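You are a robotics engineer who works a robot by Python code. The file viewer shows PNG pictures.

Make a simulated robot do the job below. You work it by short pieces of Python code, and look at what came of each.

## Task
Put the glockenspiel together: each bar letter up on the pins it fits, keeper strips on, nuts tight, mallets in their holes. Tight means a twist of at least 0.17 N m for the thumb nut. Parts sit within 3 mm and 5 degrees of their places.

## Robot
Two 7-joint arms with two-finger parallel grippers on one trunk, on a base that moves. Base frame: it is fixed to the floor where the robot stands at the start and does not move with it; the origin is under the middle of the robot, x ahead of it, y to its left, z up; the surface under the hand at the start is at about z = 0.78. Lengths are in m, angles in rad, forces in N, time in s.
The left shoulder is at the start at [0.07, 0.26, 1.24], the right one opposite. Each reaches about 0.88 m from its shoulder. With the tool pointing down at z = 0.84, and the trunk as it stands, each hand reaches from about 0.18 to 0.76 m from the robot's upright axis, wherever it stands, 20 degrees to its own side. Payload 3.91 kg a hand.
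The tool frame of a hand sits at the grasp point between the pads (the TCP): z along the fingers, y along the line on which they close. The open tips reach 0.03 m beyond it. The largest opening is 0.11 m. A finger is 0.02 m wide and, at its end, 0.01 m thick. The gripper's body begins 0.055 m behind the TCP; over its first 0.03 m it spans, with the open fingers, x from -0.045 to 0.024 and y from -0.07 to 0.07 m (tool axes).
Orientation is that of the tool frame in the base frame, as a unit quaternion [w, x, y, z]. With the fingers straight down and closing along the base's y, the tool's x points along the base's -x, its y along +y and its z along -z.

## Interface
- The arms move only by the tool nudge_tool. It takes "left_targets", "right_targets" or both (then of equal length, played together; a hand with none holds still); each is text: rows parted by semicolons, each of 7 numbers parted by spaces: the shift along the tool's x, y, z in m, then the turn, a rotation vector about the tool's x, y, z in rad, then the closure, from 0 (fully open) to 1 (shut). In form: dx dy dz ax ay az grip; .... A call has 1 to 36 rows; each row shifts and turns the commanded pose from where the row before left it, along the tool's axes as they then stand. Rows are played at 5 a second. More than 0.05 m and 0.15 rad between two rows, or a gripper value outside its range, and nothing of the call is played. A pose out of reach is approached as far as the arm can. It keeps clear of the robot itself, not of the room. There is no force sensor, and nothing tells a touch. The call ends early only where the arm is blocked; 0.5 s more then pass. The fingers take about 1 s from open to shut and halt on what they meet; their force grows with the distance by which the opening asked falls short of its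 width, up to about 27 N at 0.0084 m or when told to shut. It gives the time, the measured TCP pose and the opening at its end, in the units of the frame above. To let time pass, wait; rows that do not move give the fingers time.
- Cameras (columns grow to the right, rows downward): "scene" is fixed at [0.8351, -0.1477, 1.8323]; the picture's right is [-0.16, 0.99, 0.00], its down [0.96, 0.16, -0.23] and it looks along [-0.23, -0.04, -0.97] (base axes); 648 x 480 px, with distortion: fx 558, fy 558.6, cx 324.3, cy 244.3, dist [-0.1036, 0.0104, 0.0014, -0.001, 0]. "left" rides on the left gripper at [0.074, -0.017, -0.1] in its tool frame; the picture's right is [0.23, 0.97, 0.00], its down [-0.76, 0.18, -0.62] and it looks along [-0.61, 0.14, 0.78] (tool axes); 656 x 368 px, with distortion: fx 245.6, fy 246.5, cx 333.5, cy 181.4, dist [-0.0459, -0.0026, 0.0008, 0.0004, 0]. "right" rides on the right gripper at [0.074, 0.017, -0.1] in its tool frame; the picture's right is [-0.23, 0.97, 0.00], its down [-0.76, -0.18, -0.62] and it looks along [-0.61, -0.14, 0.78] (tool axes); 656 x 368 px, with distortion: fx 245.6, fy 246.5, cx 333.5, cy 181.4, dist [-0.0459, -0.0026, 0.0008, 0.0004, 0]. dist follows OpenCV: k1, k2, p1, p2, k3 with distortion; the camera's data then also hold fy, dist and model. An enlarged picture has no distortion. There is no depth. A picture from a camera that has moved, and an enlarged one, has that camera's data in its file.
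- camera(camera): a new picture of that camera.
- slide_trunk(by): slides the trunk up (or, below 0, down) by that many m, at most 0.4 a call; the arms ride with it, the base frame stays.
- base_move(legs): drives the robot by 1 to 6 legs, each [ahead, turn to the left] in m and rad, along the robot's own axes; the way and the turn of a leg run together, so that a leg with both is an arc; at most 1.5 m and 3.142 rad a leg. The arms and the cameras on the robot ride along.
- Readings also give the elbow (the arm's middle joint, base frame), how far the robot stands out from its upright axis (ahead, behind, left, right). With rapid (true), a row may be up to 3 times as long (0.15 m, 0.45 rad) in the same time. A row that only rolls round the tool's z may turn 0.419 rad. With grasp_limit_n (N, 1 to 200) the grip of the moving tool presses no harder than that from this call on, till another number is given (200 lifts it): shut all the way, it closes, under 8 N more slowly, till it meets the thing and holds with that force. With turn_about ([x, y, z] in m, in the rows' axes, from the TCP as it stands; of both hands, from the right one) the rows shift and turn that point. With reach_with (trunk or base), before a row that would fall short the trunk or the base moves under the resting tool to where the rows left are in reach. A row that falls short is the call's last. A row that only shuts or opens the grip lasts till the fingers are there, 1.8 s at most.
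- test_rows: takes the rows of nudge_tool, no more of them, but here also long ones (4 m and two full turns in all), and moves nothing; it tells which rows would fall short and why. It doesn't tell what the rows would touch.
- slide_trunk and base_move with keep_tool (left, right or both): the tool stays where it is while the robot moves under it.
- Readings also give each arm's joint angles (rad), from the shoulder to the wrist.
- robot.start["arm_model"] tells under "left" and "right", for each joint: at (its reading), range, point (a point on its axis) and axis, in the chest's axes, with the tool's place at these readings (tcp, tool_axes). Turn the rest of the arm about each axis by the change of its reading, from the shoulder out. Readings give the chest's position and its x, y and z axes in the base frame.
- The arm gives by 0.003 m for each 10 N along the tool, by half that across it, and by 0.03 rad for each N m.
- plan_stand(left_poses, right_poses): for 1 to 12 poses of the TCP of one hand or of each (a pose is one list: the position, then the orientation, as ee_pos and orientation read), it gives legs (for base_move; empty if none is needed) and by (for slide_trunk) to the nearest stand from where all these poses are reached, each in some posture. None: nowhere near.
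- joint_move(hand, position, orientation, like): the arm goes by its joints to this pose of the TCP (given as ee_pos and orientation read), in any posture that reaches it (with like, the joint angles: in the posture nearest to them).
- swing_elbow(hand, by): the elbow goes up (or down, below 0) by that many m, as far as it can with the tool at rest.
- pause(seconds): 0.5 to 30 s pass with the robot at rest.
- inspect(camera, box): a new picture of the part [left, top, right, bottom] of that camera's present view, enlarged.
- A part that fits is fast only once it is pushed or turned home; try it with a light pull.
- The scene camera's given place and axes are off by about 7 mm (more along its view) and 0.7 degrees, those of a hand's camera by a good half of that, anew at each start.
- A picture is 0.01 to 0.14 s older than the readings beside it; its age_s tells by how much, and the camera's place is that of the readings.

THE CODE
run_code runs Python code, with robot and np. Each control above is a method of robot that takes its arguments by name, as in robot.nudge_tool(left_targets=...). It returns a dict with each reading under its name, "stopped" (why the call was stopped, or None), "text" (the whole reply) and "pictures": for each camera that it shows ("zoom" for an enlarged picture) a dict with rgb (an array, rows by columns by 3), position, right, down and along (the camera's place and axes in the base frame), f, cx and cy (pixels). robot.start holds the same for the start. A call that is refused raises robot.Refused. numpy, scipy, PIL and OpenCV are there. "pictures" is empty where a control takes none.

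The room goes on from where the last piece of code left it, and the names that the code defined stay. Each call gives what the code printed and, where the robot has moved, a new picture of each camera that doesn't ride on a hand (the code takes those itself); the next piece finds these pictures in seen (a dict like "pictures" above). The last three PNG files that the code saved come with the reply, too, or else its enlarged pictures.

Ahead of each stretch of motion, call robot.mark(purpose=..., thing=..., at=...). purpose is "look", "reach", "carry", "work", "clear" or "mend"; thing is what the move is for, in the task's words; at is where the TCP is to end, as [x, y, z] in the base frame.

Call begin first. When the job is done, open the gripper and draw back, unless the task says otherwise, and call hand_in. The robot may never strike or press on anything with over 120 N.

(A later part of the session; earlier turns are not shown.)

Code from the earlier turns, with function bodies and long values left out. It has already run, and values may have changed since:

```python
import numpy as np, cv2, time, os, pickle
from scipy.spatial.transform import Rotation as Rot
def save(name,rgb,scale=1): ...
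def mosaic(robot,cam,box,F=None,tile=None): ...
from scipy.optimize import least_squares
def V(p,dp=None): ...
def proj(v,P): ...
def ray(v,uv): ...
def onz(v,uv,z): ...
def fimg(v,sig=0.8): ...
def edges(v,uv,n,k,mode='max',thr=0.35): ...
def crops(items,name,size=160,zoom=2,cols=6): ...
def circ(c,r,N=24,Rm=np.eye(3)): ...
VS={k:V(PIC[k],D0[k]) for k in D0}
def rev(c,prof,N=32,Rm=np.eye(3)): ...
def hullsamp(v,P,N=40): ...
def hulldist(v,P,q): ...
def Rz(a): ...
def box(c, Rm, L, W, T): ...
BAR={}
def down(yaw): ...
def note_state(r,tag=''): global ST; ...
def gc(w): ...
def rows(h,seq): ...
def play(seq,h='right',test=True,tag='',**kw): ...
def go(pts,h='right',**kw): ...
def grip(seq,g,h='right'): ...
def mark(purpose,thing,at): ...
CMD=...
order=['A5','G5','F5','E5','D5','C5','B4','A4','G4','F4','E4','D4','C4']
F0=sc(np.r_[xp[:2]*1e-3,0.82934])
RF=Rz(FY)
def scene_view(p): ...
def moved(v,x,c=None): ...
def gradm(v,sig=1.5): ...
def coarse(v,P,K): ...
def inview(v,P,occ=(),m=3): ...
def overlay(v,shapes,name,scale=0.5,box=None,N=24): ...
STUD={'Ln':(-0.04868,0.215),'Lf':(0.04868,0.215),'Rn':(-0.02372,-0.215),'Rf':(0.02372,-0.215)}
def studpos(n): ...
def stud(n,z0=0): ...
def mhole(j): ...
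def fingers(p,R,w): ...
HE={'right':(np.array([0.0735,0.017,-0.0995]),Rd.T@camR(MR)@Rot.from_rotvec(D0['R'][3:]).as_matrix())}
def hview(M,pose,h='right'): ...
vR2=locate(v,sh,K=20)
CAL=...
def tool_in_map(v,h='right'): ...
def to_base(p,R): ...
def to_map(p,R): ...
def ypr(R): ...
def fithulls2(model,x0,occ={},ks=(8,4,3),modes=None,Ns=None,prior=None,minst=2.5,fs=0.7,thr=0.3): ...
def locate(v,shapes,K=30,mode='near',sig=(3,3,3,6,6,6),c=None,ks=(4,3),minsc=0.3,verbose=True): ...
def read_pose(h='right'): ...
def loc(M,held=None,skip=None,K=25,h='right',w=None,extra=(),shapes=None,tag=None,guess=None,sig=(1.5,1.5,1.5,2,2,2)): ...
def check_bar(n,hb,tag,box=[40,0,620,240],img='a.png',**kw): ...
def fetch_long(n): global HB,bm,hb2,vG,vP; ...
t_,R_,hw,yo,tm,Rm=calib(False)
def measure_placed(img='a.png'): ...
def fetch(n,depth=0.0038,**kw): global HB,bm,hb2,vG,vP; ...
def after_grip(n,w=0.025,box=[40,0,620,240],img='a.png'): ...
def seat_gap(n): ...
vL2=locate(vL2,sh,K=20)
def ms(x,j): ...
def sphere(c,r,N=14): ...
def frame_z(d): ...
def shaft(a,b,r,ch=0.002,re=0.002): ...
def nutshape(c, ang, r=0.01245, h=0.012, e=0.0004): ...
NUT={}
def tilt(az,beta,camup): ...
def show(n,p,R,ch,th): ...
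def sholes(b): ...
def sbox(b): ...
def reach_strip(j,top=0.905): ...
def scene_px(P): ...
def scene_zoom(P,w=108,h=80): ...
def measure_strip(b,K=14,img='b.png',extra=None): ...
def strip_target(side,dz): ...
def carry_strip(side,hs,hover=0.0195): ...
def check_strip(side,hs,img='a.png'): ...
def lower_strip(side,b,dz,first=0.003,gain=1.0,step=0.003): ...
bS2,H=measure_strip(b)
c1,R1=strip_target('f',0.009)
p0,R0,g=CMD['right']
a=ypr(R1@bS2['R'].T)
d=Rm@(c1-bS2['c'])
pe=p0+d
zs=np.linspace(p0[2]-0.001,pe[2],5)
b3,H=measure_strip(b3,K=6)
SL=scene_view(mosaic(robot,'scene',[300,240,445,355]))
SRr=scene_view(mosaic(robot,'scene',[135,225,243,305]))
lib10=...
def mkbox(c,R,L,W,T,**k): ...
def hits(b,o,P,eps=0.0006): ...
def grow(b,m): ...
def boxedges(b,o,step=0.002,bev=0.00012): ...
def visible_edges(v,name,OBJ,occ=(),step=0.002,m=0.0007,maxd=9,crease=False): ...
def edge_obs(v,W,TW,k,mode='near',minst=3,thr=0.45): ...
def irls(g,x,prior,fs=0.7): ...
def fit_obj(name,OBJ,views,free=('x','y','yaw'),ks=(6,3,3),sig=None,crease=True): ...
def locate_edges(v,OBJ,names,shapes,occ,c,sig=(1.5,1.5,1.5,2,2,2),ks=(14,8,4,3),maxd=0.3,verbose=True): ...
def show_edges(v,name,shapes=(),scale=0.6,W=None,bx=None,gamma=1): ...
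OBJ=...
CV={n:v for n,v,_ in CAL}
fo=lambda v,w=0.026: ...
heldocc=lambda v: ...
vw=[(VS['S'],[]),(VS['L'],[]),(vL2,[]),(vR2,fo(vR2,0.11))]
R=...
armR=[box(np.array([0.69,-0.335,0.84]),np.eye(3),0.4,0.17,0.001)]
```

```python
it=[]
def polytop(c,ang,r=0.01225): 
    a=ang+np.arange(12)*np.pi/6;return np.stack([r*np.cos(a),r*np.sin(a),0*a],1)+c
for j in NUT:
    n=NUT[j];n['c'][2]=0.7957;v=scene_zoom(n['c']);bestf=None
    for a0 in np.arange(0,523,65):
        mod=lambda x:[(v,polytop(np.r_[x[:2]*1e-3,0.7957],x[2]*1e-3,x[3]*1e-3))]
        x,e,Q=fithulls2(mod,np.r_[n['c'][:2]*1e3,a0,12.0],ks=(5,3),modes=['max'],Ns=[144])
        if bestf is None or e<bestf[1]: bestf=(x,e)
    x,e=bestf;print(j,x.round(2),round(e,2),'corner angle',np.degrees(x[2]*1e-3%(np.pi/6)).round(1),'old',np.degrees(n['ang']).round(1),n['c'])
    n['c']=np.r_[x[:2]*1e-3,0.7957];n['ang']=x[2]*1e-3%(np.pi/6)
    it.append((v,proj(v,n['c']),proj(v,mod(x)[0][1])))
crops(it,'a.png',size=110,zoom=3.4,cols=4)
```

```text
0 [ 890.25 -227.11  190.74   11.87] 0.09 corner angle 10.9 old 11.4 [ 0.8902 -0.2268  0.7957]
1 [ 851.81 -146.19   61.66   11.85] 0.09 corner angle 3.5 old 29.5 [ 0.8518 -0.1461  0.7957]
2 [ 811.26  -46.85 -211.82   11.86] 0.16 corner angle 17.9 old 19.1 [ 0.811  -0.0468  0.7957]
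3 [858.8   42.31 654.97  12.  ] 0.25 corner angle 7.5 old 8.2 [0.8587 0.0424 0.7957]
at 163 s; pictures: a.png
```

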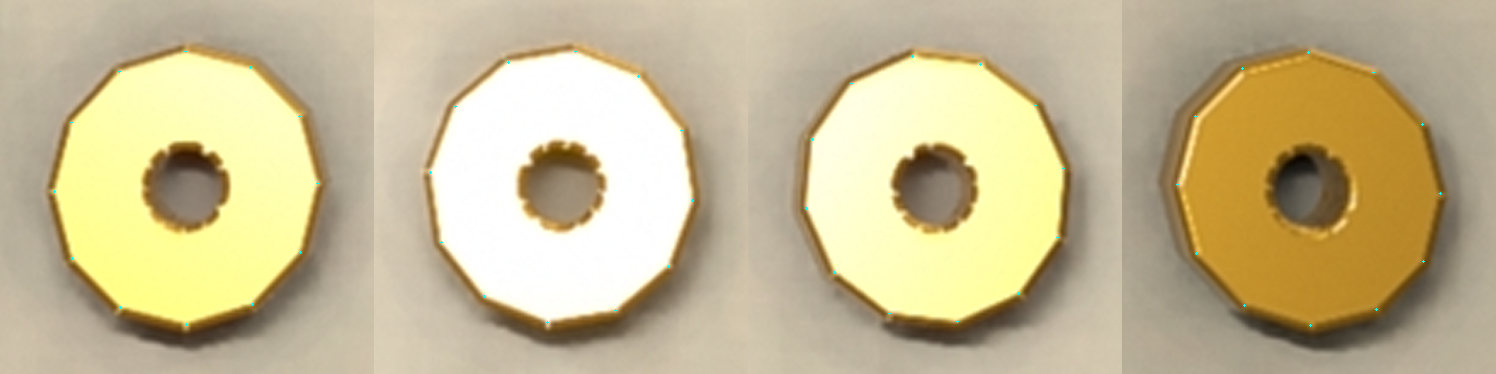

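```python
def flat_yaw(j,near):
    a=NUT[j]['ang']+np.pi/12;return a+np.round((near-a)/(np.pi/6))*np.pi/6
def yaw_of(R): return np.arctan2(R[1,0],R[0,0])
def turn_to(R0,R1,dyaw):
    """base-axes rotation vector from R0 to R1 whose z part is near dyaw (may exceed pi)"""
    a=(yaw_of(R1)-yaw_of(R0)-dyaw+np.pi)%(2*np.pi)-np.pi+dyaw;return a
def goturn(pts,R1,dyaw,**kw):
    p0,R0,g0=CMD['right'];a=turn_to(R0,R1,dyaw);seq=go(pts,rv=[0,0,a],**kw)
    rest=Rot.from_matrix(R1@seq[-1][1].T).as_rotvec();n=len(seq)
    return [(p,Rot.from_rotvec(rest*min(1,(k+1)/(0.7*n))).as_matrix()@R,g) for k,(p,R,g) in enumerate(seq)]
def reach_nut(j,yaw,dyaw,top=0.895,w=0.034,rs=(0.08,0.88)):
    p1,R1=to_base(NUT[j]['c']+[0,0,0.030-0.0078],down(yaw));p0=CMD['right'][0];top=max(top,p0[2]+0.028);mark('reach','thumb nut',p1)
    return goturn([np.r_[p0[:2],top],np.r_[p1[:2],top],p1],R1,dyaw,g1=gc(w),rad=[(0.014,0.04),(0.05,0.045)],rs=rs,wmax=0.72)
def nut_hole(n): return circ(n['c'],0.00345,24)
def fit_nut(v,n,occ,free_z=0.01,K=20,img=None,sxy=2,sang=40):
    n0=dict(n);P=polytop(n['c'],n['ang'],0.0119);d,sc_=coarse(v,nut_hole(n),K);c=onz(v,proj(v,n['c'])+d,n['c'][2])
    def mk(x): return dict(n0,c=n0['c']+x[:3]*1e-3,ang=n0['ang']+x[3]*1e-3)
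    mod=lambda x:[(v,nutshape(mk(x)['c'],mk(x)['ang'],0.0124,0.010,0.0005)),(v,nut_hole(mk(x)))]
    x,e,Q=fithulls2(mod,np.r_[(c-n['c'])*1e3,0],{id(v['rgb']):occ},ks=(6,4,3),modes=['max','max'],Ns=[120,40],prior=lambda x:x/[sxy,sxy,free_z,sang]*1.6)
    print('  nut fit',x.round(2),'rms %.2f'%e,[len(q) for q in Q])
    if img:
        u=proj(v,mk(x)['c']);overlay(v,[P for _,P in mod(x)],img,2.2,box=[u[0]-230,u[1]-190,u[0]+230,u[1]+170])
    return mk(x)
def look_nut():
    return mosaic(robot,'right',[300,105,409,215],tile=(109,61))
yw=flat_yaw(2,0.6);print(yw)
seq=reach_nut(2,yw,2.25,top=0.893);print(len(seq));play(seq,tag='atN2')
M=look_nut();pose=to_map(*read_pose());v=hview(M,pose)
nn=fit_nut(v,NUT[2],fingers(*pose,0.034)[:2],img='a.png',free_z=0.01);print('nut in tool',((nn['c']-pose[0])@pose[1]*1e3).round(2))
```

```text
0.5735816298391971
22
atN2 t=167.9 n=22 cmd [ 0.8132 -0.0467  0.816 ] read-cmd mm [-1.2  0.9  0.1] mrad [-5.4 -4.3  1.7] w 0.0329 q [1.435, 1.03, -1.993, 1.267, -1.035, 0.079, -1.136] elb [0.6644, -0.1893, 1.1984] chest [0.0704, 0.0423, 1.2414]
  nut fit [ 1.51 -0.48  0.   -4.86] rms 0.30 [120, 33]
nut in tool [ 1.    1.07 22.21]
at 168 s; pictures: scene, a.png
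```

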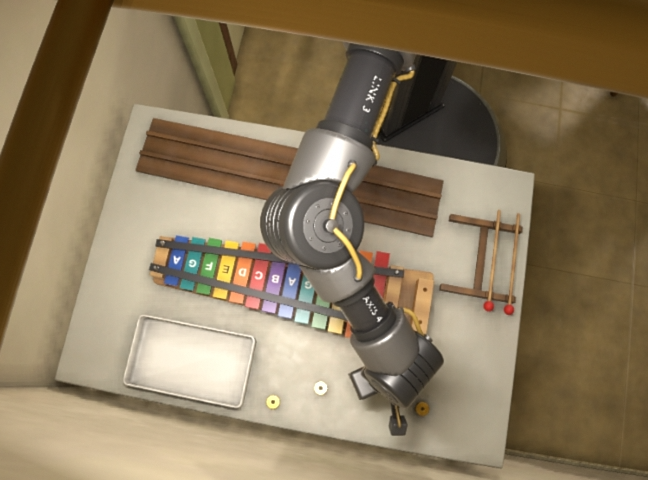

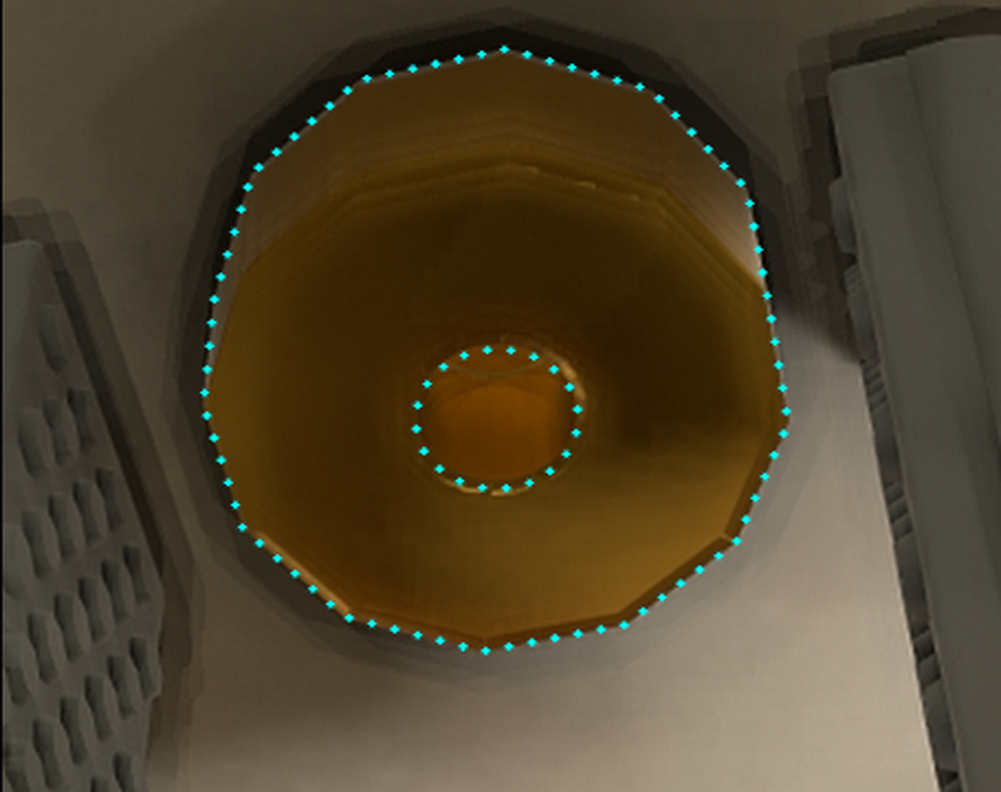

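```python
nn2=fit_nut(v,NUT[2],fingers(*pose,0.034)[:2],free_z=1.0);print('free z: nut in tool',((nn2['c']-pose[0])@pose[1]*1e3).round(2))
CMD['right'][1]=Rot.from_rotvec([-0.0023,-0.0027,0.0027]).as_matrix()@CMD['right'][1]
p0,R0,g=CMD['right'];R1=to_base(p0,down(yw))[1];p1=p0+R0@[0.0008,0.0008,0]
mark('reach','thumb nut',p1)
play([(p1,R1,g),(p1,R1,1.0)],tag='gripN2',grasp_limit_n=15)
M=look_nut();pose=to_map(*read_pose());v=hview(M,pose)
nn=fit_nut(v,dict(NUT[2],c=pose[0]+pose[1]@[0,0,0.0222]),fingers(*pose,0.024)[:2],img='a.png',free_z=0.6);print('nut in tool',((nn['c']-pose[0])@pose[1]*1e3).round(2))
```

```text
nut fit [ 1.58 -0.45  0.13 -4.35] rms 0.27 [120, 31]
free z: nut in tool [ 1.07  1.09 22.08]
gripN2 t=169.0 n=2 cmd [ 0.8143 -0.047   0.816 ] read-cmd mm [-0.9 -0.6  0.5] mrad [ 2.8 -3.9 -0.8] w 0.0243 q [1.431, 1.033, -1.991, 1.26, -1.028, 0.086, -1.145] elb [0.6664, -0.1876, 1.1982] chest [0.0704, 0.0424, 1.2414]
  nut fit [-0.24 -0.28  0.21 -5.46] rms 0.21 [68, 35]
nut in tool [-0.35  0.11 21.99]
at 169 s; pictures: scene, a.png
```

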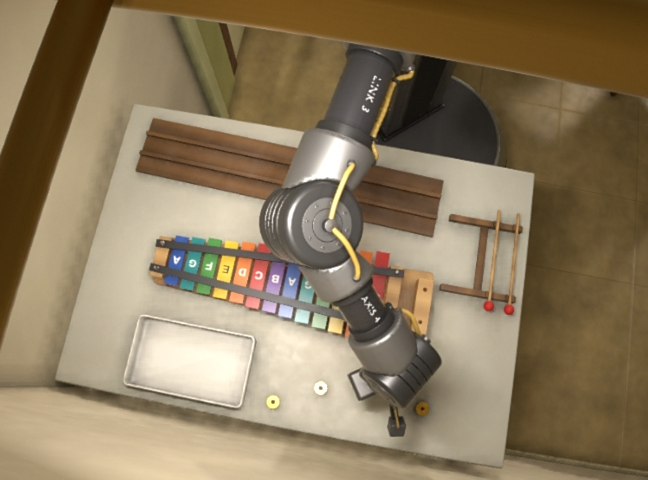

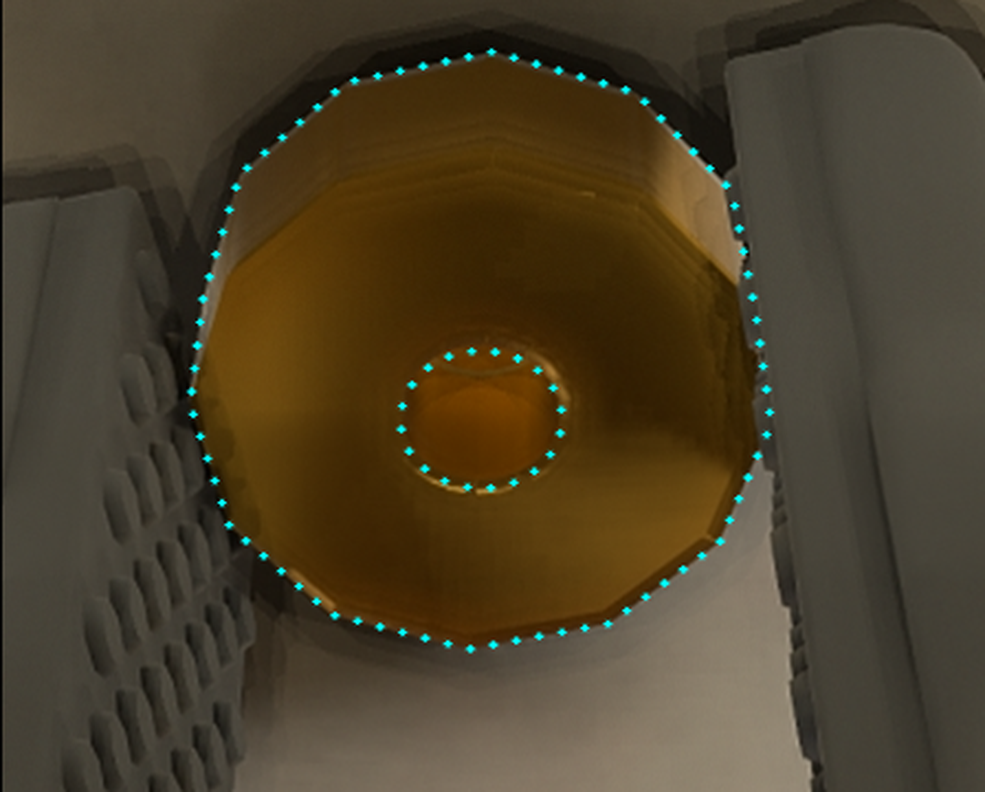

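```python
def nut_in_tool(n,pose): return dict(c=(n['c']-pose[0])@pose[1],rel=n['ang']-yaw_of(pose[1]))
def nut_in_map(hn,pose): return dict(c=pose[0]+pose[1]@hn['c'],ang=hn['rel']+yaw_of(pose[1]))
HN=nut_in_tool(nn,pose)
def studtop(n): return studpos(n)+[0,0,0.0154]
def carry_nut(sn,hn,yaw,dyaw,gap=0.0035,rs=(0.12,0.93),via=()):
    R=down(yaw);p1,R1=to_base(studtop(sn)+[0,0,0.010+gap]-R@hn['c'],R);p0=CMD['right'][0];zt=p1[2]+0.016;mark('carry','thumb nut',p1)
    return goturn([np.r_[p0[:2],zt]]+[np.r_[q,zt] for q in via]+[np.r_[p1[:2],zt],p1],R1,dyaw,rad=[(0.04,0.03)]+[0.06]*len(via)+[(0.03,0.013)],rs=rs,wmax=0.72)
def nut_occ(n): return rev(n['c'],[(0.014,0.001),(0.014,-0.011)],16)
def loc_frame(nut=None,w=None,box=[60,0,620,240],K=None,skip=(),guess=None,sig=(1.5,1.5,1.5,2,2,2),tile=(164,92)):
    M=mosaic(robot,'right',box,tile=tile);pose=to_map(*read_pose()) if guess is None else guess;v=hview(M,pose)
    occ=fingers(*pose,ST['right_grip_width'] if w is None else w)+([nut_occ(nut(pose))] if nut else [])+[nut_occ(dict(c=c)) for c in NUTSON.values()]
    sh=[stud(n,0.0055) for n in STUD if n not in NUTSON]+[mhole(0),mhole(1)]
    sh=[P for P in sh if np.linalg.norm(P.mean(0)-v['t'])<0.3]
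    return locate_edges(v,OBJ,[n for n in OBJ if n[0]!='s' and n not in skip],sh,occ,pose[0],sig=sig,maxd=0.24)
NUTSON={}
seq=carry_nut('Ln',HN,2.8,2.8-yw);print(len(seq));play(seq,tag='hovLn')
vP=loc_frame(nut=lambda pose:nut_in_map(HN,pose));pose=tool_in_map(vP);nm=nut_in_map(HN,pose)
print('nut - stud top',((nm['c']-studtop('Ln'))*1e3).round(2),ypr(pose[1]@down(yaw_of(pose[1])).T))
show_edges(vP,'a.png',[nutshape(nm['c'],nm['ang'],0.0124,0.010)],0.7)
```

```text
20
hovLn t=173.5 n=20 cmd [ 0.6306 -0.0443  0.8895] read-cmd mm [0.  0.6 0.7] mrad [-0.5  3.2 -2.9] w 0.0243 q [1.726, 1.227, -2.138, 2.173, -1.192, -0.187, -2.742] elb [0.6422, -0.259, 1.2474] chest [0.0709, 0.042, 1.241]
  edges 188/188, shapes 2, rms 0.52, dx [-0.48  0.45  2.15  0.44  0.15 -1.29]
nut - stud top [-0.55  0.44 15.65] [-0.   3.4  0. ]
at 173 s; pictures: scene, a.png
```

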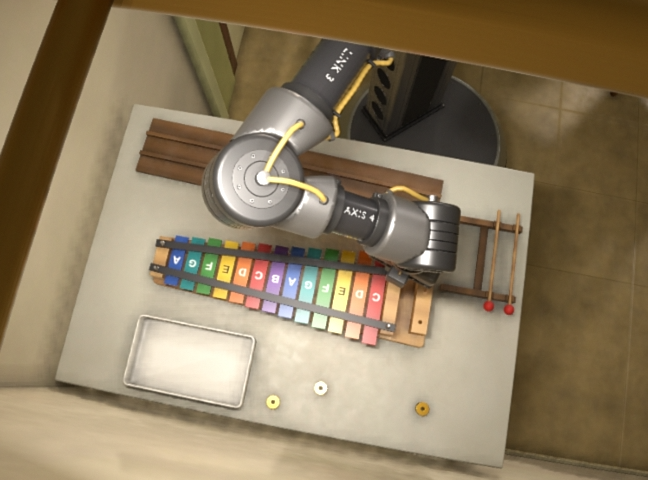

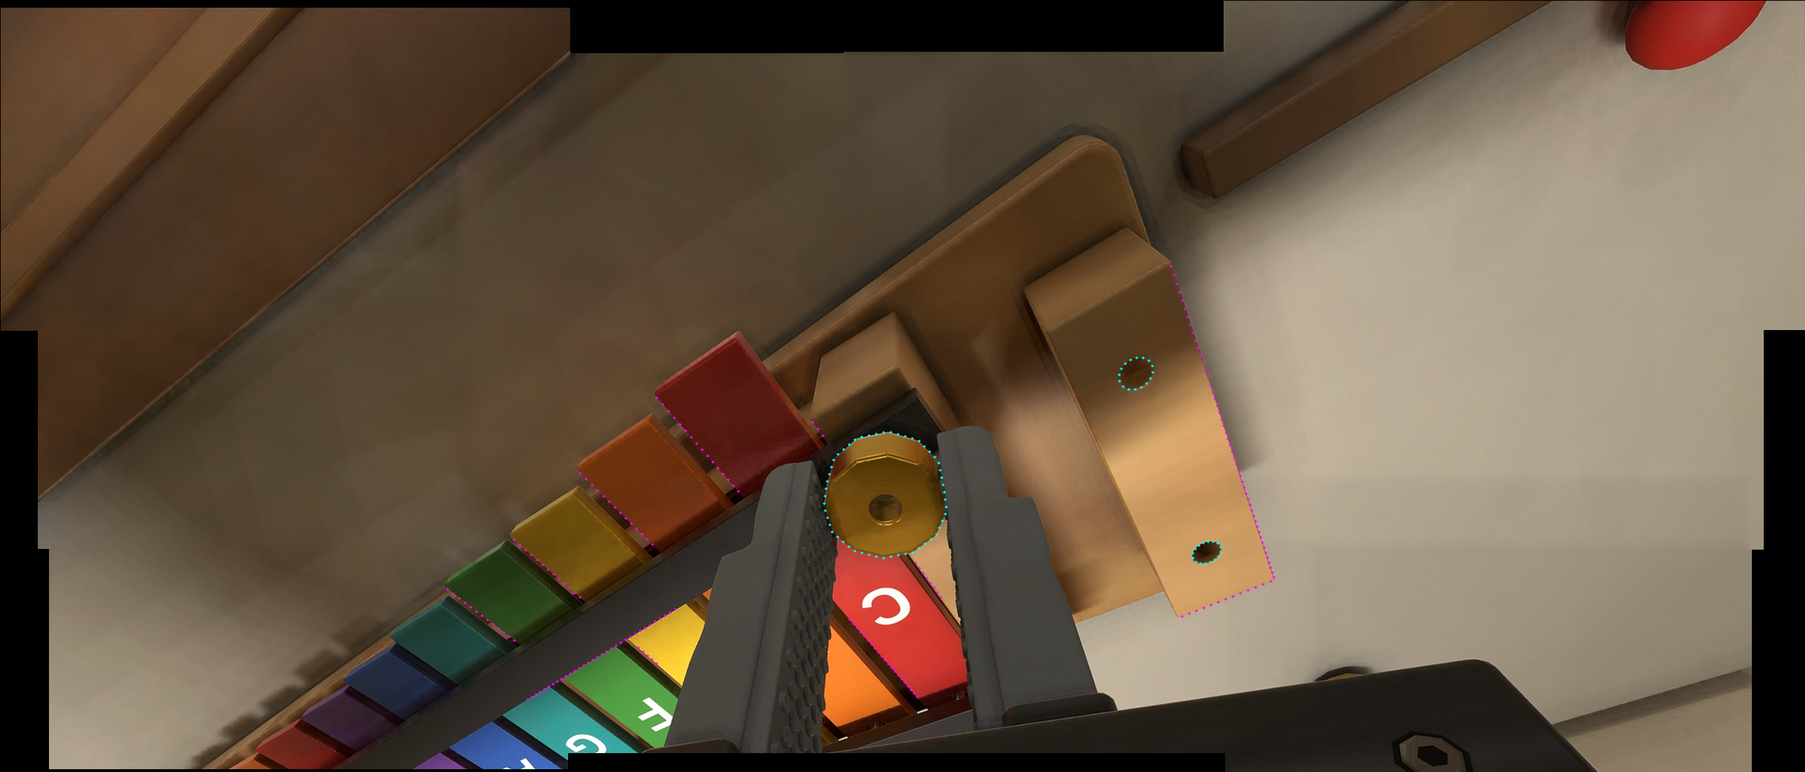

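```python
src=open('lib10.py').read().replace("maxd=0.3,verbose=True):","maxd=0.3,verbose=True,crease=True):").replace("P,t=visible_edges(v,n,OBJ,occ,maxd=maxd,m=0.0015)","P,t=visible_edges(v,n,OBJ,occ,maxd=maxd,m=0.0015,crease=crease)")
open('lib10.py','w').write(src);exec(src)
pose0=to_map(*read_pose());v0=dict(vP);v0['t']=pose0[0]+pose0[1]@HE['right'][0];v0['R']=pose0[1]@HE['right'][1]
occ=fingers(*pose0,0.0243)+[nut_occ(nut_in_map(HN,pose0))]
for nm_,names_,sh in(('all',[n for n in OBJ if n[0]!='s'],[mhole(0),mhole(1)]),('frame',['blkL','blkM'],[mhole(0),mhole(1)]),('bars',order[7:],[]),('strip+frame',['blkL','blkM','Kn'],[mhole(0),mhole(1)])):
    w=locate_edges(v0,OBJ,names_,sh,occ,pose0[0],maxd=0.26);print(nm_,((nut_in_map(HN,tool_in_map(w))['c']-studtop('Ln'))*1e3).round(2))
    if nm_=='all': vP=w
show_edges(vP,'a.png',[],1.3,bx=[600,400,1900,1000],gamma=0.7)
```

```text
edges 509/530, shapes 2, rms 0.61, dx [-0.29  0.48  1.98 -0.55 -0.46 -0.19]
all [-0.35  0.45 15.48]
  edges 146/148, shapes 2, rms 0.49, dx [-0.25  0.49  1.73  0.25 -1.26 -0.81]
frame [-0.29  0.48 15.23]
  edges 259/267, shapes 0, rms 0.38, dx [-0.02  0.54  2.14 -0.45  0.48 -0.1 ]
bars [-0.1   0.51 15.64]
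  edges 259/263, shapes 2, rms 0.59, dx [-0.41  0.51  1.8   0.62 -1.55 -1.68]
strip+frame [-0.45  0.51 15.3 ]
at 173 s; pictures: a.png
```

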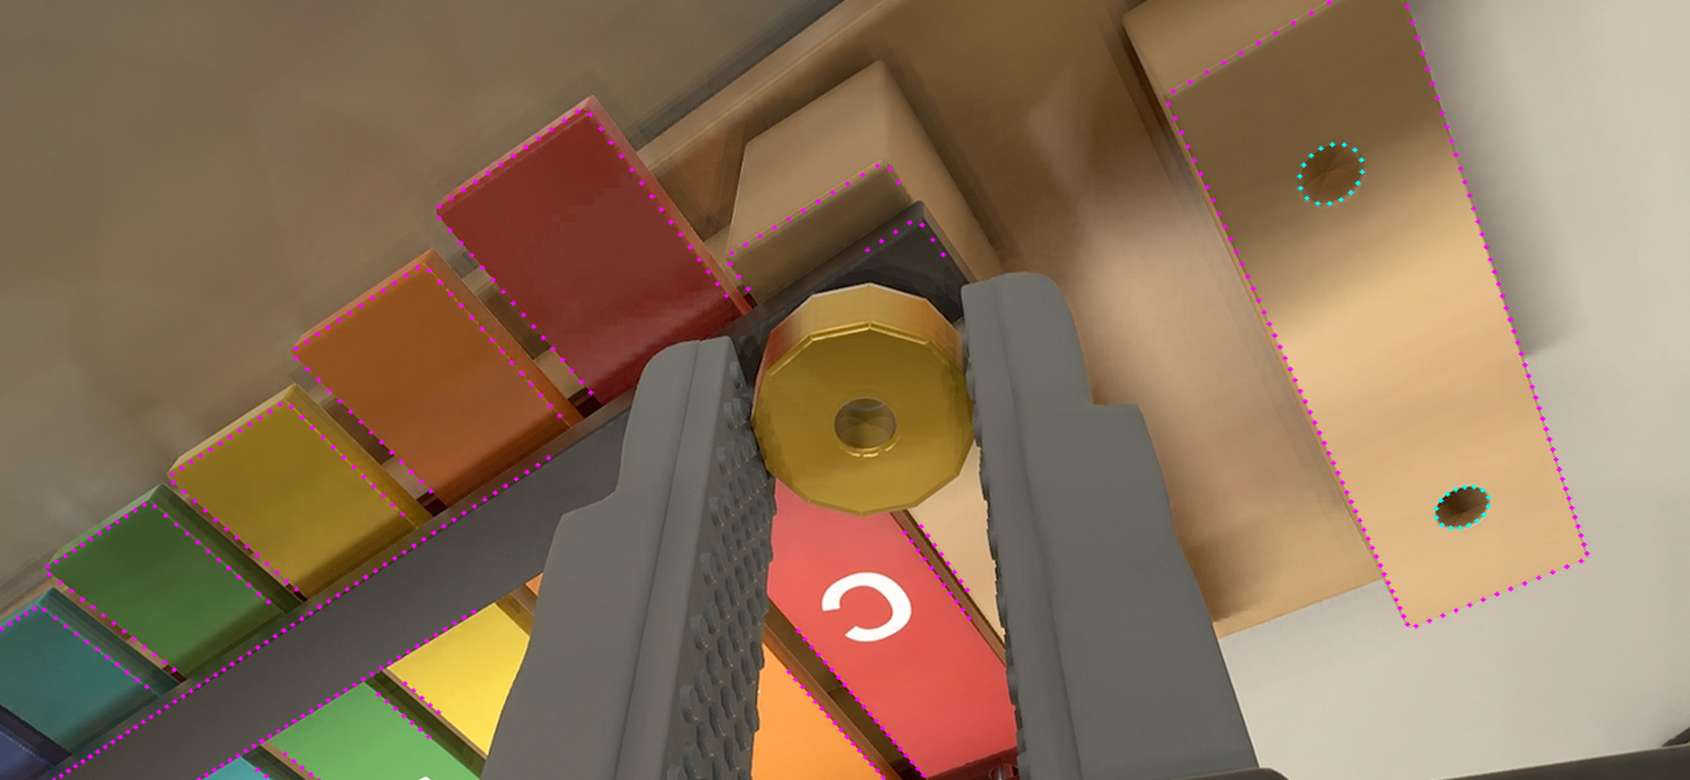

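```python
def nut_state(sn,hn=None,img='a.png',held=True,guess=None,free_z=0.3):
    """locates the tool on the frame and fits the nut; returns tool pose, nut"""
    ng=(lambda pose:nut_in_map(hn,pose)) if guess is None else (lambda pose:guess)
    v=loc_frame(nut=ng,guess=None);pose=tool_in_map(v)
    Mz=look_nut();vz=dict(V(Mz),R=v['R'],t=v['t'])
    n=fit_nut(vz,ng(pose),fingers(*pose,ST['right_grip_width'])[:2],img=img,free_z=free_z)
    print('  nut-stud top',((n['c']-studtop(sn))*1e3).round(2),'in tool',((n['c']-pose[0])@pose[1]*1e3).round(2),'tool-stud',((pose[0]-studtop(sn))*1e3).round(2),'tilt',ypr(pose[1]@down(yaw_of(pose[1])).T)[:2],'rel ang %.1f'%np.degrees((n['ang']-yaw_of(pose[1]))%(np.pi/6)))
    return v,pose,n
e=np.array([-0.33,0.48,15.35])*1e-3
p0,R0,g=CMD['right'];pe=p0+[-0.8*e[0],-0.8*e[1],-(e[2]-0.010)-0.002];mark('work','thumb nut',pe)
play([(np.r_[pe[:2],z_],R0,g) for z_ in np.linspace(p0[2]-0.0015,pe[2],4)],tag='onLn')
vP,pose,nm=nut_state('Ln',HN)
```

```text
onLn t=174.6 n=4 cmd [ 0.6308 -0.0447  0.8822] read-cmd mm [-0.2 -0.5  1.7] mrad [-2.4  3.5 -2.9] w 0.0246 q [1.707, 1.223, -2.14, 2.161, -1.173, -0.197, -2.752] elb [0.642, -0.26, 1.2435] chest [0.0711, 0.0421, 1.2403]
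  edges 440/461, shapes 2, rms 0.63, dx [-0.78  0.64  2.77  1.24 -0.61 -1.03]
  nut fit [-0.09  0.02 -0.25  1.22] rms 0.36 [72, 33]
  nut-stud top [-0.69  0.24  8.68] in tool [-0.26  0.09 22.23] tool-stud [-0.89  0.26 30.91] tilt [-1.2  2.9] rel ang 14.8
at 175 s; pictures: scene, a.png
```

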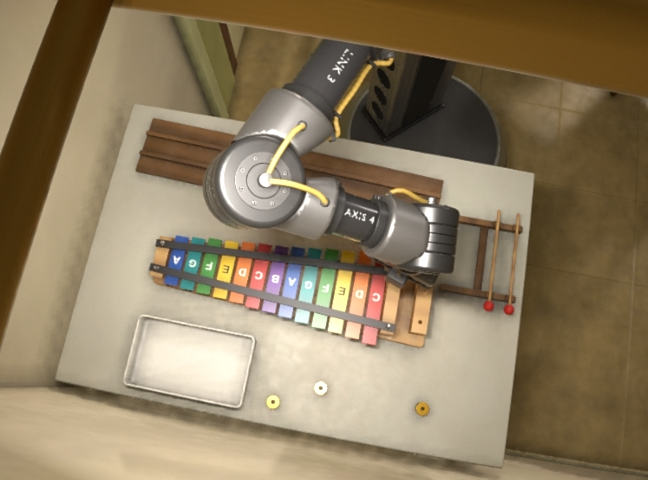

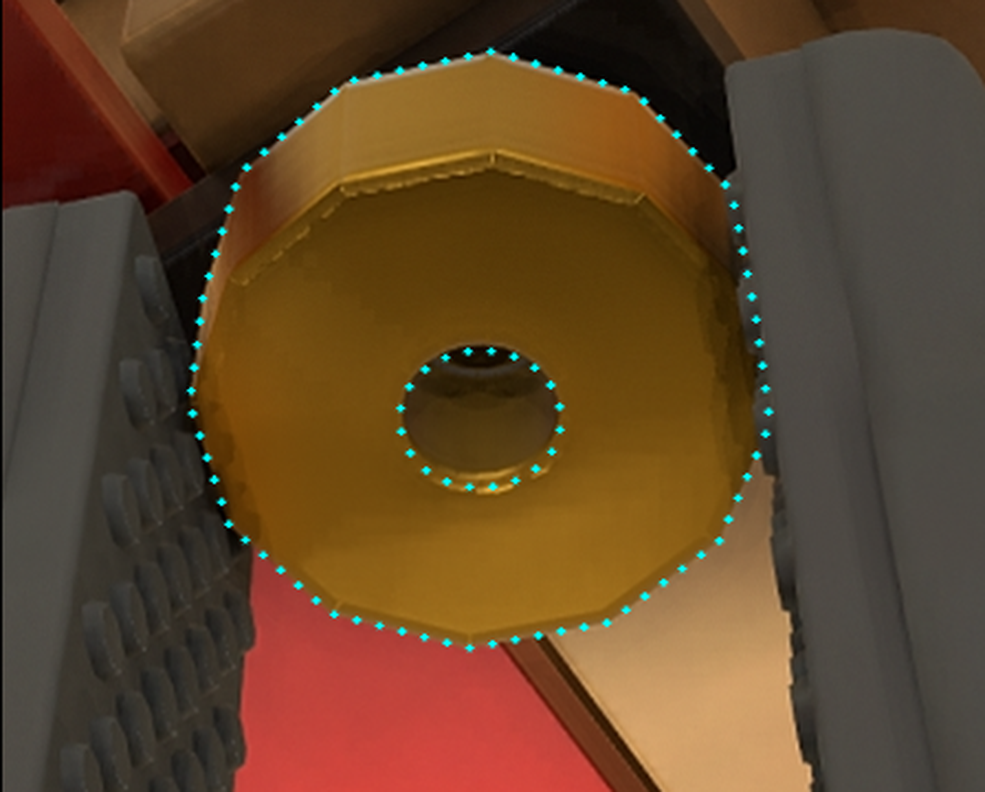

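```python
def roll(start,ang,dz=0.0,g=None,step=0.415):
    """rows that roll about the tool's own z (clockwise seen from above if ang>0), eased at both ends"""
    p,R,g0=start;g=g0 if g is None else g;A=abs(ang);n=int(np.ceil(A/step))
    while True:
        w=np.ones(n)
        if n>=4: w[0]=w[-1]=0.55
        if A*w.max()/w.sum()<=step: break
        n+=1
    f=np.cumsum(w)/w.sum()
    return [(p+R[:,2]*dz*k,R@Rz(ang*k),g) for k in f]
p0,R0,g=CMD['right'];p1=p0+[0.0006,-0.0002,-0.0012];mark('work','thumb nut',p1)
seq=[(p1,R0,g)];seq+=roll(seq[-1],5.55,dz=0.0008)
print(robot.test_rows(right_targets=rows('right',seq))['text'])
try: play(seq,tag='turn1')
except robot.Refused as ex:
    print('refused',ex);seq=[(p1,R0,g)];seq+=roll(seq[-1],5.55);play(seq,tag='turn1')
vP,pose,nm=nut_state('Ln',HN)
```

```text
every row is in reach
turn1 t=178.2 n=16 cmd [ 0.6314 -0.0449  0.8802] read-cmd mm [-1.7 -0.9  3.2] mrad [-0.4 -0.7  4.1] w 0.0242 q [1.66, 1.236, -2.072, 2.164, -1.204, -0.206, 2.789] elb [0.6423, -0.26, 1.2356] chest [0.0705, 0.0427, 1.2386]
  edges 703/745, shapes 0, rms 0.39, dx [-1.77  0.29  3.19 -0.53 -0.18  0.13]
  nut fit [-0.12 -0.1   0.18 20.93] rms 0.35 [68, 29]
  nut-stud top [-1.1  -0.18  7.52] in tool [-0.2   0.06 21.81] tool-stud [-1.28 -0.29 29.33] tilt [-0.9 -0.9] rel ang 15.9
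at 178 s; pictures: scene, a.png
```

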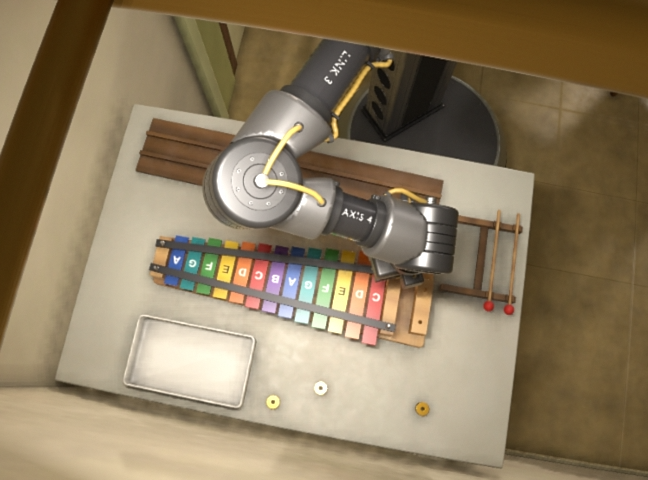

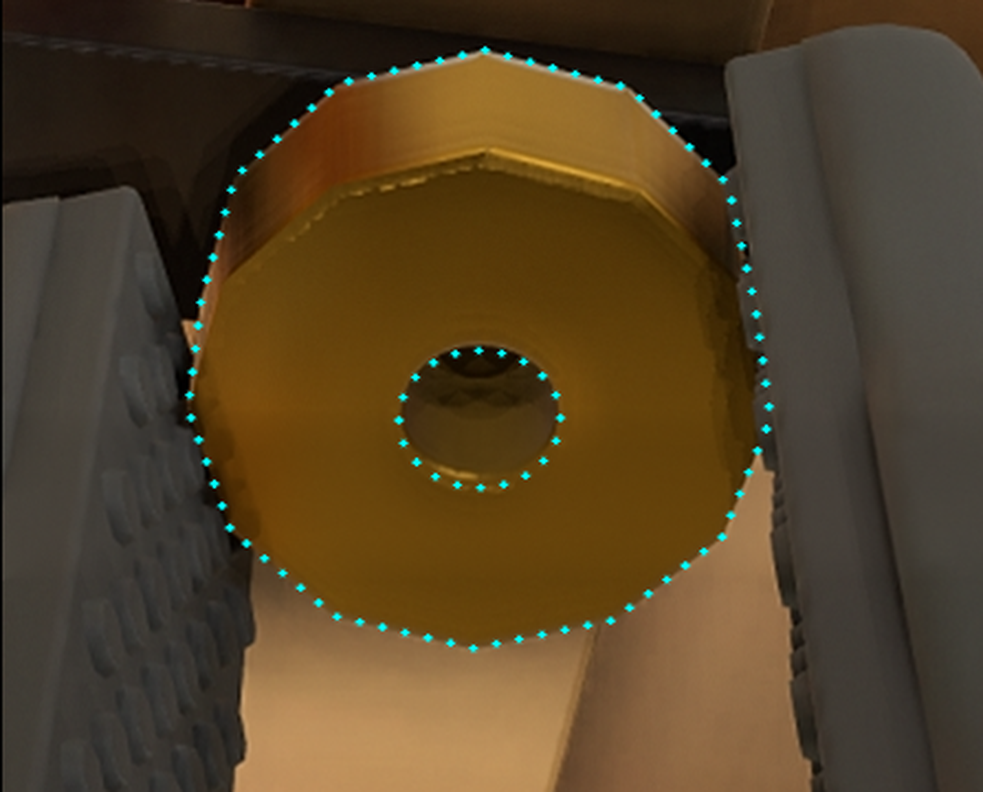

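```python
WO=0.031
def wind_back(ang,shift=(0,0,0),extra=0.0):
    p,R,g=CMD['right'];seq=[(p,R,gc(WO))];r_=roll(seq[-1],-ang+extra);n=len(r_)
    return seq+[(q+np.array(shift)*(k+1)/n,S,gg) for k,(q,S,gg) in enumerate(r_)]
mark('work','thumb nut',CMD['right'][0])
play(wind_back(np.radians(300)),tag='back1')
def nut_on(sn,h,ang,img='a.png',freer=False):
    g=dict(c=studtop(sn)+[0,0,h],ang=ang);v=loc_frame(nut=lambda pose:g);pose=tool_in_map(v)
    Mz=look_nut();vz=dict(V(Mz),R=v['R'],t=v['t']);occ=fingers(*pose,ST['right_grip_width'])[:2]
    d,sc_=coarse(vz,nut_hole(g),30);dd=ray(vz,proj(vz,g['c'])+d);u=-dd[:2]/np.linalg.norm(dd[:2]);z0=vz['t'][2]+dd[2]*((g['c'][:2]-vz['t'][:2])@u)/(dd[:2]@u)
    best_=None
    for a0 in((0,) if ang is not None and not freer else (0,130,260,390)):
        mk=lambda x:dict(c=np.r_[g['c'][:2]+x[2:4]*1e-3,z0+x[0]*1e-3],ang=ang+x[1]*1e-3)
        mod=lambda x:[(vz,nutshape(mk(x)['c'],mk(x)['ang'],NR+x[4]*1e-3,0.010,0.0005)),(vz,nut_hole(mk(x)))]
        x,e,Q=fithulls2(mod,[0,a0,0,0,0],{id(vz['rgb']):occ},ks=(8,4,3),modes=['max','max'],Ns=[120,40],prior=lambda x:np.r_[x[2:4]/(0.02 if freer else 0.1),x[4]/(1 if freer else 0.01)])
        if best_ is None or e<best_[1]: best_=(x,e,mk(x),[P for _,P in mod(x)])
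    x,e,n,sh=best_
    u=proj(vz,n['c']);overlay(vz,sh,img,2.2,box=[u[0]-230,u[1]-190,u[0]+230,u[1]+170])
    print('  nut top above stud top %.2f'%((n['c']-studtop(sn))[2]*1e3),'fit',x.round(2),'rms %.2f'%e,'tool-stud',((pose[0]-studtop(sn))*1e3).round(2),'rel ang %.1f'%np.degrees((n['ang']-yaw_of(pose[1]))%(np.pi/6)),'abs %.1f'%np.degrees(n['ang']%(np.pi/6)))
    return v,pose,n
NR=0.0124
vP,pose,nm=nut_on('Ln',0.006,nm['ang'],freer=True)
show_edges(vP,'b.png',[],0.6)
```

```text
back1 t=182.3 n=15 cmd [ 0.6314 -0.0449  0.8802] read-cmd mm [ 1.3 -0.2 -0.6] mrad [-1.4 -0.7 -1. ] w 0.0313 q [1.702, 1.218, -2.159, 2.152, -1.152, -0.211, -2.45] elb [0.6424, -0.2546, 1.2447] chest [0.0699, 0.0425, 1.2423]
  edges 332/341, shapes 2, rms 0.69, dx [-0.31  0.35  0.71 -0.74 -1.23  1.75]
  nut top above stud top 6.75 fit [  0.41 516.53  -0.03  -0.03   0.1 ] rms 0.40 tool-stud [ 0.18 -0.22 26.85] rel ang 15.7 abs 8.2
at 182 s; pictures: scene, a.png, b.png
```

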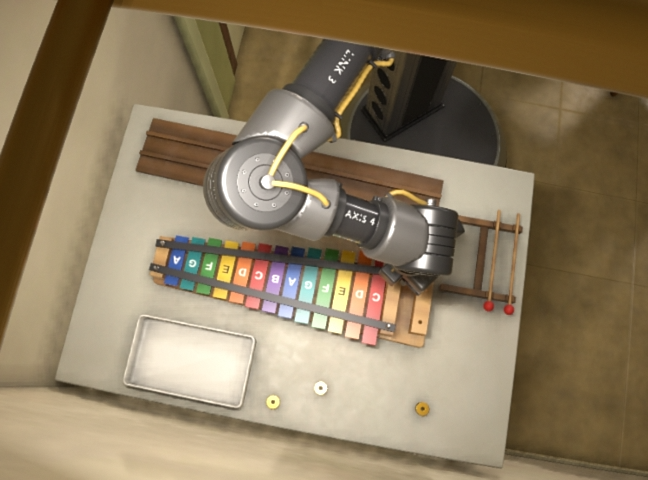

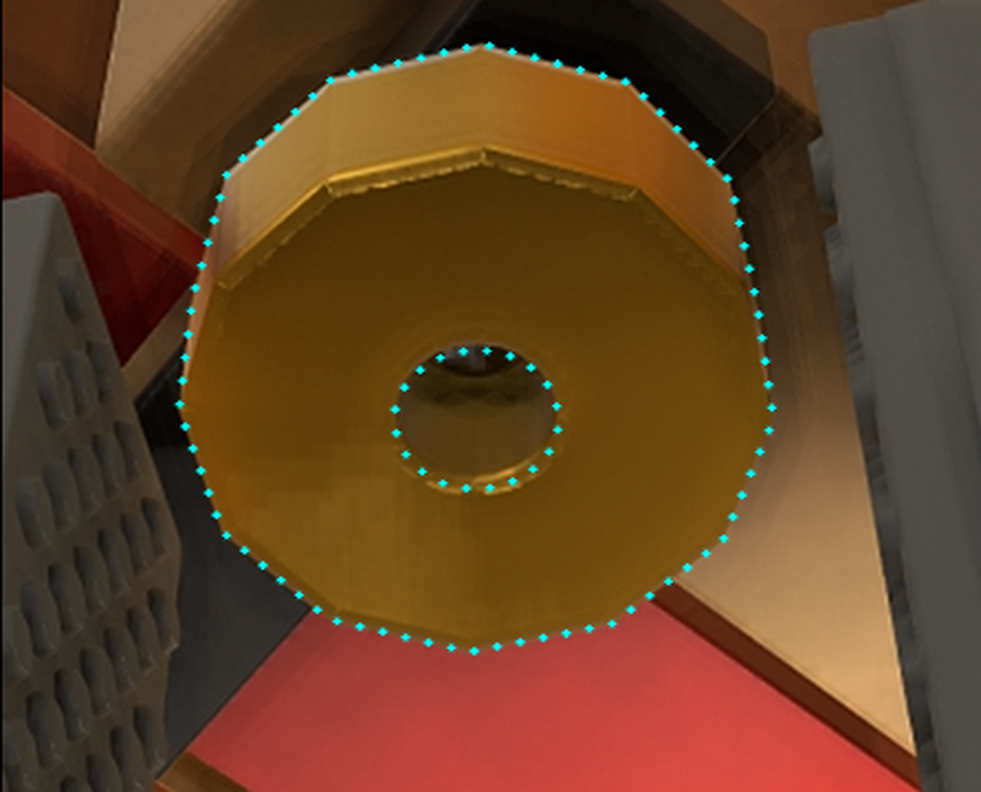

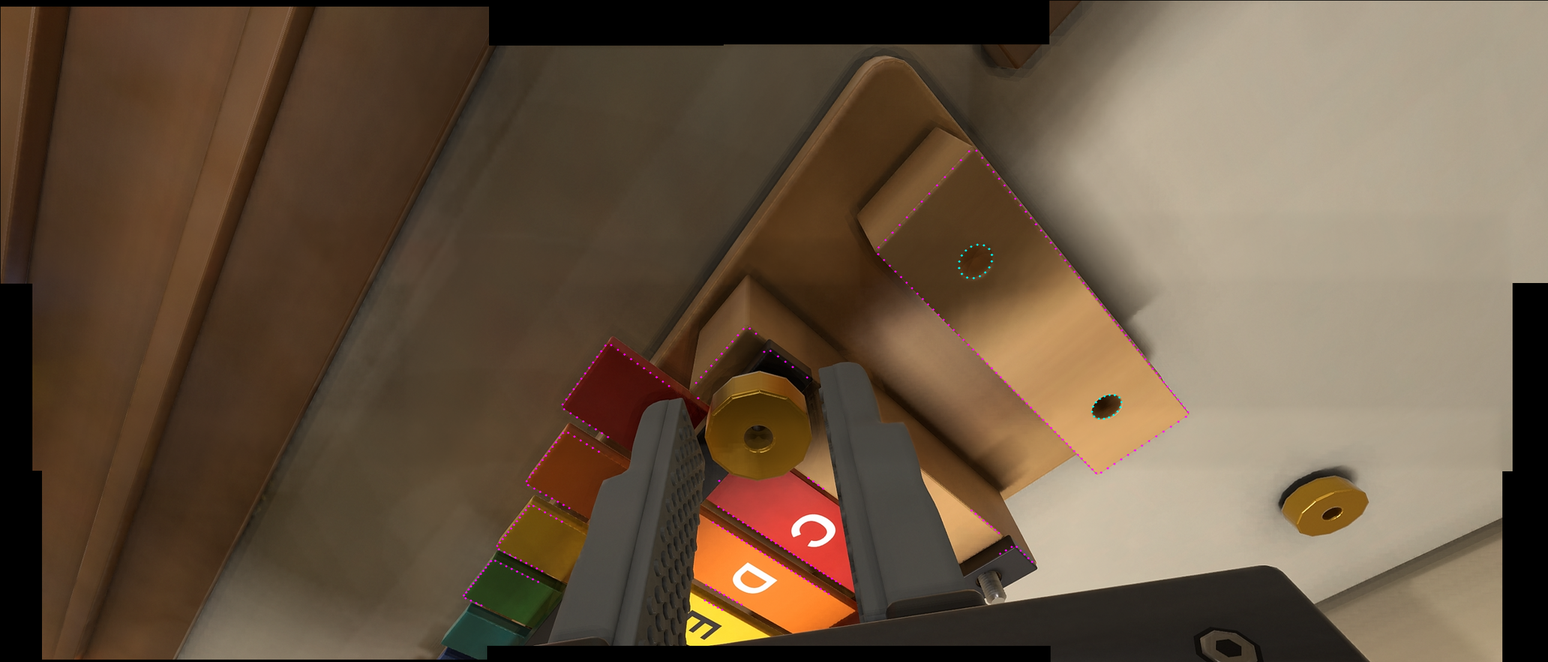

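```python
NR=0.0125
def stroke(ang,dz,pre=None):
    p,R,g=CMD['right'];seq=[]
    if pre is not None and np.linalg.norm(pre)>1e-5: p=p+np.array(pre);seq.append((p,R,g))
    seq.append((p,R,1.0));return seq+roll(seq[-1],ang,dz)
mark('work','thumb nut',CMD['right'][0])
play(stroke(5.33,0.0009,pre=[0,0,0.0012]),tag='turn2')
play(wind_back(np.radians(330)),tag='back2')
vP,pose,nm=nut_on('Ln',0.0058,nm['ang']-5.33)
```

```text
turn2 t=186.6 n=16 cmd [ 0.6314 -0.0449  0.8805] read-cmd mm [1.5 0.6 0.6] mrad [ 0.1 -4.7 -1.5] w 0.0226 q [1.62, 1.239, -2.03, 2.157, -1.211, -0.216, 2.882] elb [0.6428, -0.2612, 1.2299] chest [0.0716, 0.0419, 1.2393]
back2 t=190.7 n=16 cmd [ 0.6314 -0.0449  0.8805] read-cmd mm [-0.9  1.3 -0.4] mrad [-0.8  1.2  0.6] w 0.0306 q [1.709, 1.218, -2.168, 2.154, -1.145, -0.209, -2.88] elb [0.6453, -0.2575, 1.2484] chest [0.07, 0.0422, 1.2418]
  edges 483/511, shapes 2, rms 0.72, dx [-0.53  1.06  0.79  1.88 -0.92 -1.24]
  nut top above stud top 5.89 fit [  0.78 101.78  -0.12  -0.03   0.  ] rms 0.23 tool-stud [-0.04  0.49 27.23] rel ang 21.6 abs 8.6
at 191 s; pictures: scene, a.png
```

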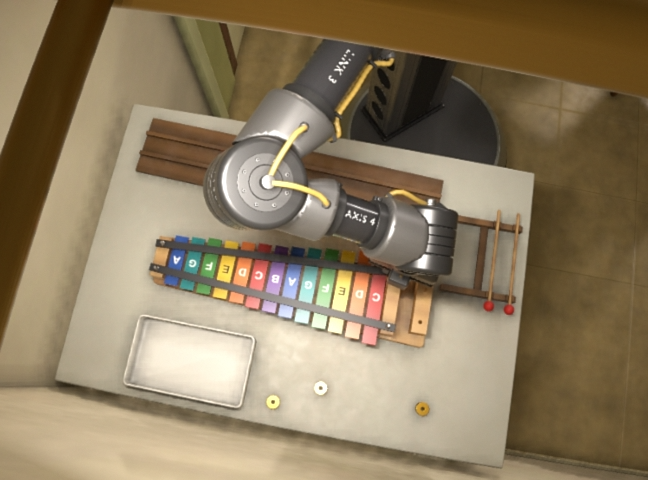

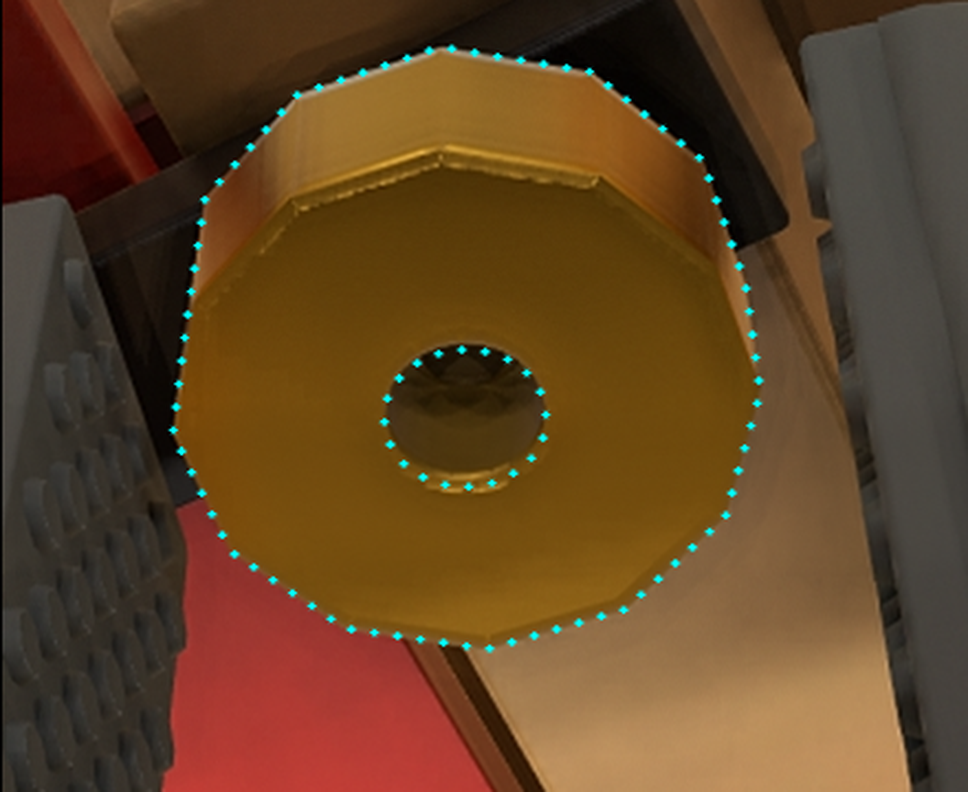

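```python
A330=np.radians(330)
def cycle(sn,pre=None,ang=A330):
    seq=stroke(ang,ang/(2*np.pi)*0.001,pre);p,R,g=seq[-1];seq.append((p,R,gc(WO)));seq+=roll(seq[-1],-ang)
    mark('work','thumb nut',p);return play(seq,tag='cyc'+sn)
def height(n,sn): return (n['c']-studtop(sn))[2]*1e3
def run_down(sn,stop=1.25,nmax=9):
    global vP,pose,nm
    for k in range(nmax):
        h=height(nm,sn)
        if h<HSEAT+stop: break
        e=pose[0]-(nm['c']+[0,0,0.0222]);e[:2]=(pose[0]-studtop(sn))[:2];pre=np.where(abs(e)>[0.0009,0.0009,0.0011],-0.7*e,0)
        cycle(sn,pre)
        vP,pose,nm=nut_on(sn,h*1e-3-0.0009,yaw_of(pose[1])+np.pi/12)
        assert 0.5<h-height(nm,sn)<1.35,(h,height(nm,sn))
HSEAT=-0.6
run_down('Ln',stop=1.5)
```

```text
cycLn t=198.2 n=32 cmd [ 0.6315 -0.0449  0.8795] read-cmd mm [ 0.6  0.2 -0.9] mrad [1.2 1.  4.6] w 0.0308 q [1.738, 1.215, -2.197, 2.157, -1.14, -0.204, -2.876] elb [0.6453, -0.2575, 1.2484] chest [0.0709, 0.0416, 1.2373]
  edges 478/507, shapes 2, rms 0.70, dx [-0.67  0.79 -0.2   0.64 -0.9  -3.13]
  nut top above stud top 5.01 fit [  0.71 163.77  -0.16  -0.11   0.  ] rms 0.29 tool-stud [-0.18  0.22 25.32] rel ang 24.3 abs 11.4
cycLn t=205.8 n=33 cmd [ 0.6315 -0.0449  0.88  ] read-cmd mm [-1.  -0.7 -1.3] mrad [1.2 1.  4.6] w 0.031 q [1.728, 1.218, -2.187, 2.157, -1.141, -0.208, -2.88] elb [0.6463, -0.2563, 1.2444] chest [0.0706, 0.0427, 1.2376]
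  edges 481/509, shapes 2, rms 0.72, dx [-1.06  0.2  -0.47  0.91 -0.9  -2.91]
  nut top above stud top 4.08 fit [  0.66 211.44  -0.15  -0.09   0.  ] rms 0.34 tool-stud [-0.57 -0.38 25.47] rel ang 27.1 abs 14.2
cycLn t=213.2 n=32 cmd [ 0.6315 -0.0449  0.879 ] read-cmd mm [ 0.5 -0.4 -0.4] mrad [ 1.  -1.   2.6] w 0.0313 q [1.747, 1.215, -2.211, 2.157, -1.133, -0.204, -2.878] elb [0.6439, -0.2557, 1.245] chest [0.071, 0.0421, 1.2366]
  edges 482/508, shapes 2, rms 0.73, dx [-0.27 -0.03 -0.66  0.6  -0.29 -3.43]
  nut top above stud top 3.53 fit [ 0.7  17.12 -0.13 -0.1   0.  ] rms 0.38 tool-stud [ 0.22 -0.6  24.36] rel ang 16.1 abs 3.1
cycLn t=220.6 n=33 cmd [ 0.6315 -0.0449  0.8791] read-cmd mm [ 0.3 -0.4 -0.8] mrad [3.2 0.8 2.6] w 0.0307 q [1.689, 1.22, -2.159, 2.145, -1.14, -0.216, -2.89] elb [0.6434, -0.2557, 1.2438] chest [0.0713, 0.0415, 1.2431]
  edges 462/507, shapes 2, rms 0.74, dx [-0.42  0.   -0.99 -0.6  -0.48 -2.87]
  nut top above stud top 3.53 fit [ 0.73  4.75 -0.12 -0.06  0.  ] rms 0.39 tool-stud [ 0.07 -0.57 24.06] rel ang 15.2 abs 2.3
Traceback (most recent call last):
  File "code79", line 17, in <module>
    run_down('Ln',stop=1.5)
    ~~~~~~~~^^^^^^^^^^^^^^^
  File "code79", line 15, in run_down
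    assert 0.5<h-height(nm,sn)<1.35,(h,height(nm,sn))
           ^^^^^^^^^^^^^^^^^^^^^^^^
AssertionError: (np.float64(3.525645589841253), np.float64(3.5269843077873064))
at 221 s; pictures: scene, a.png
```

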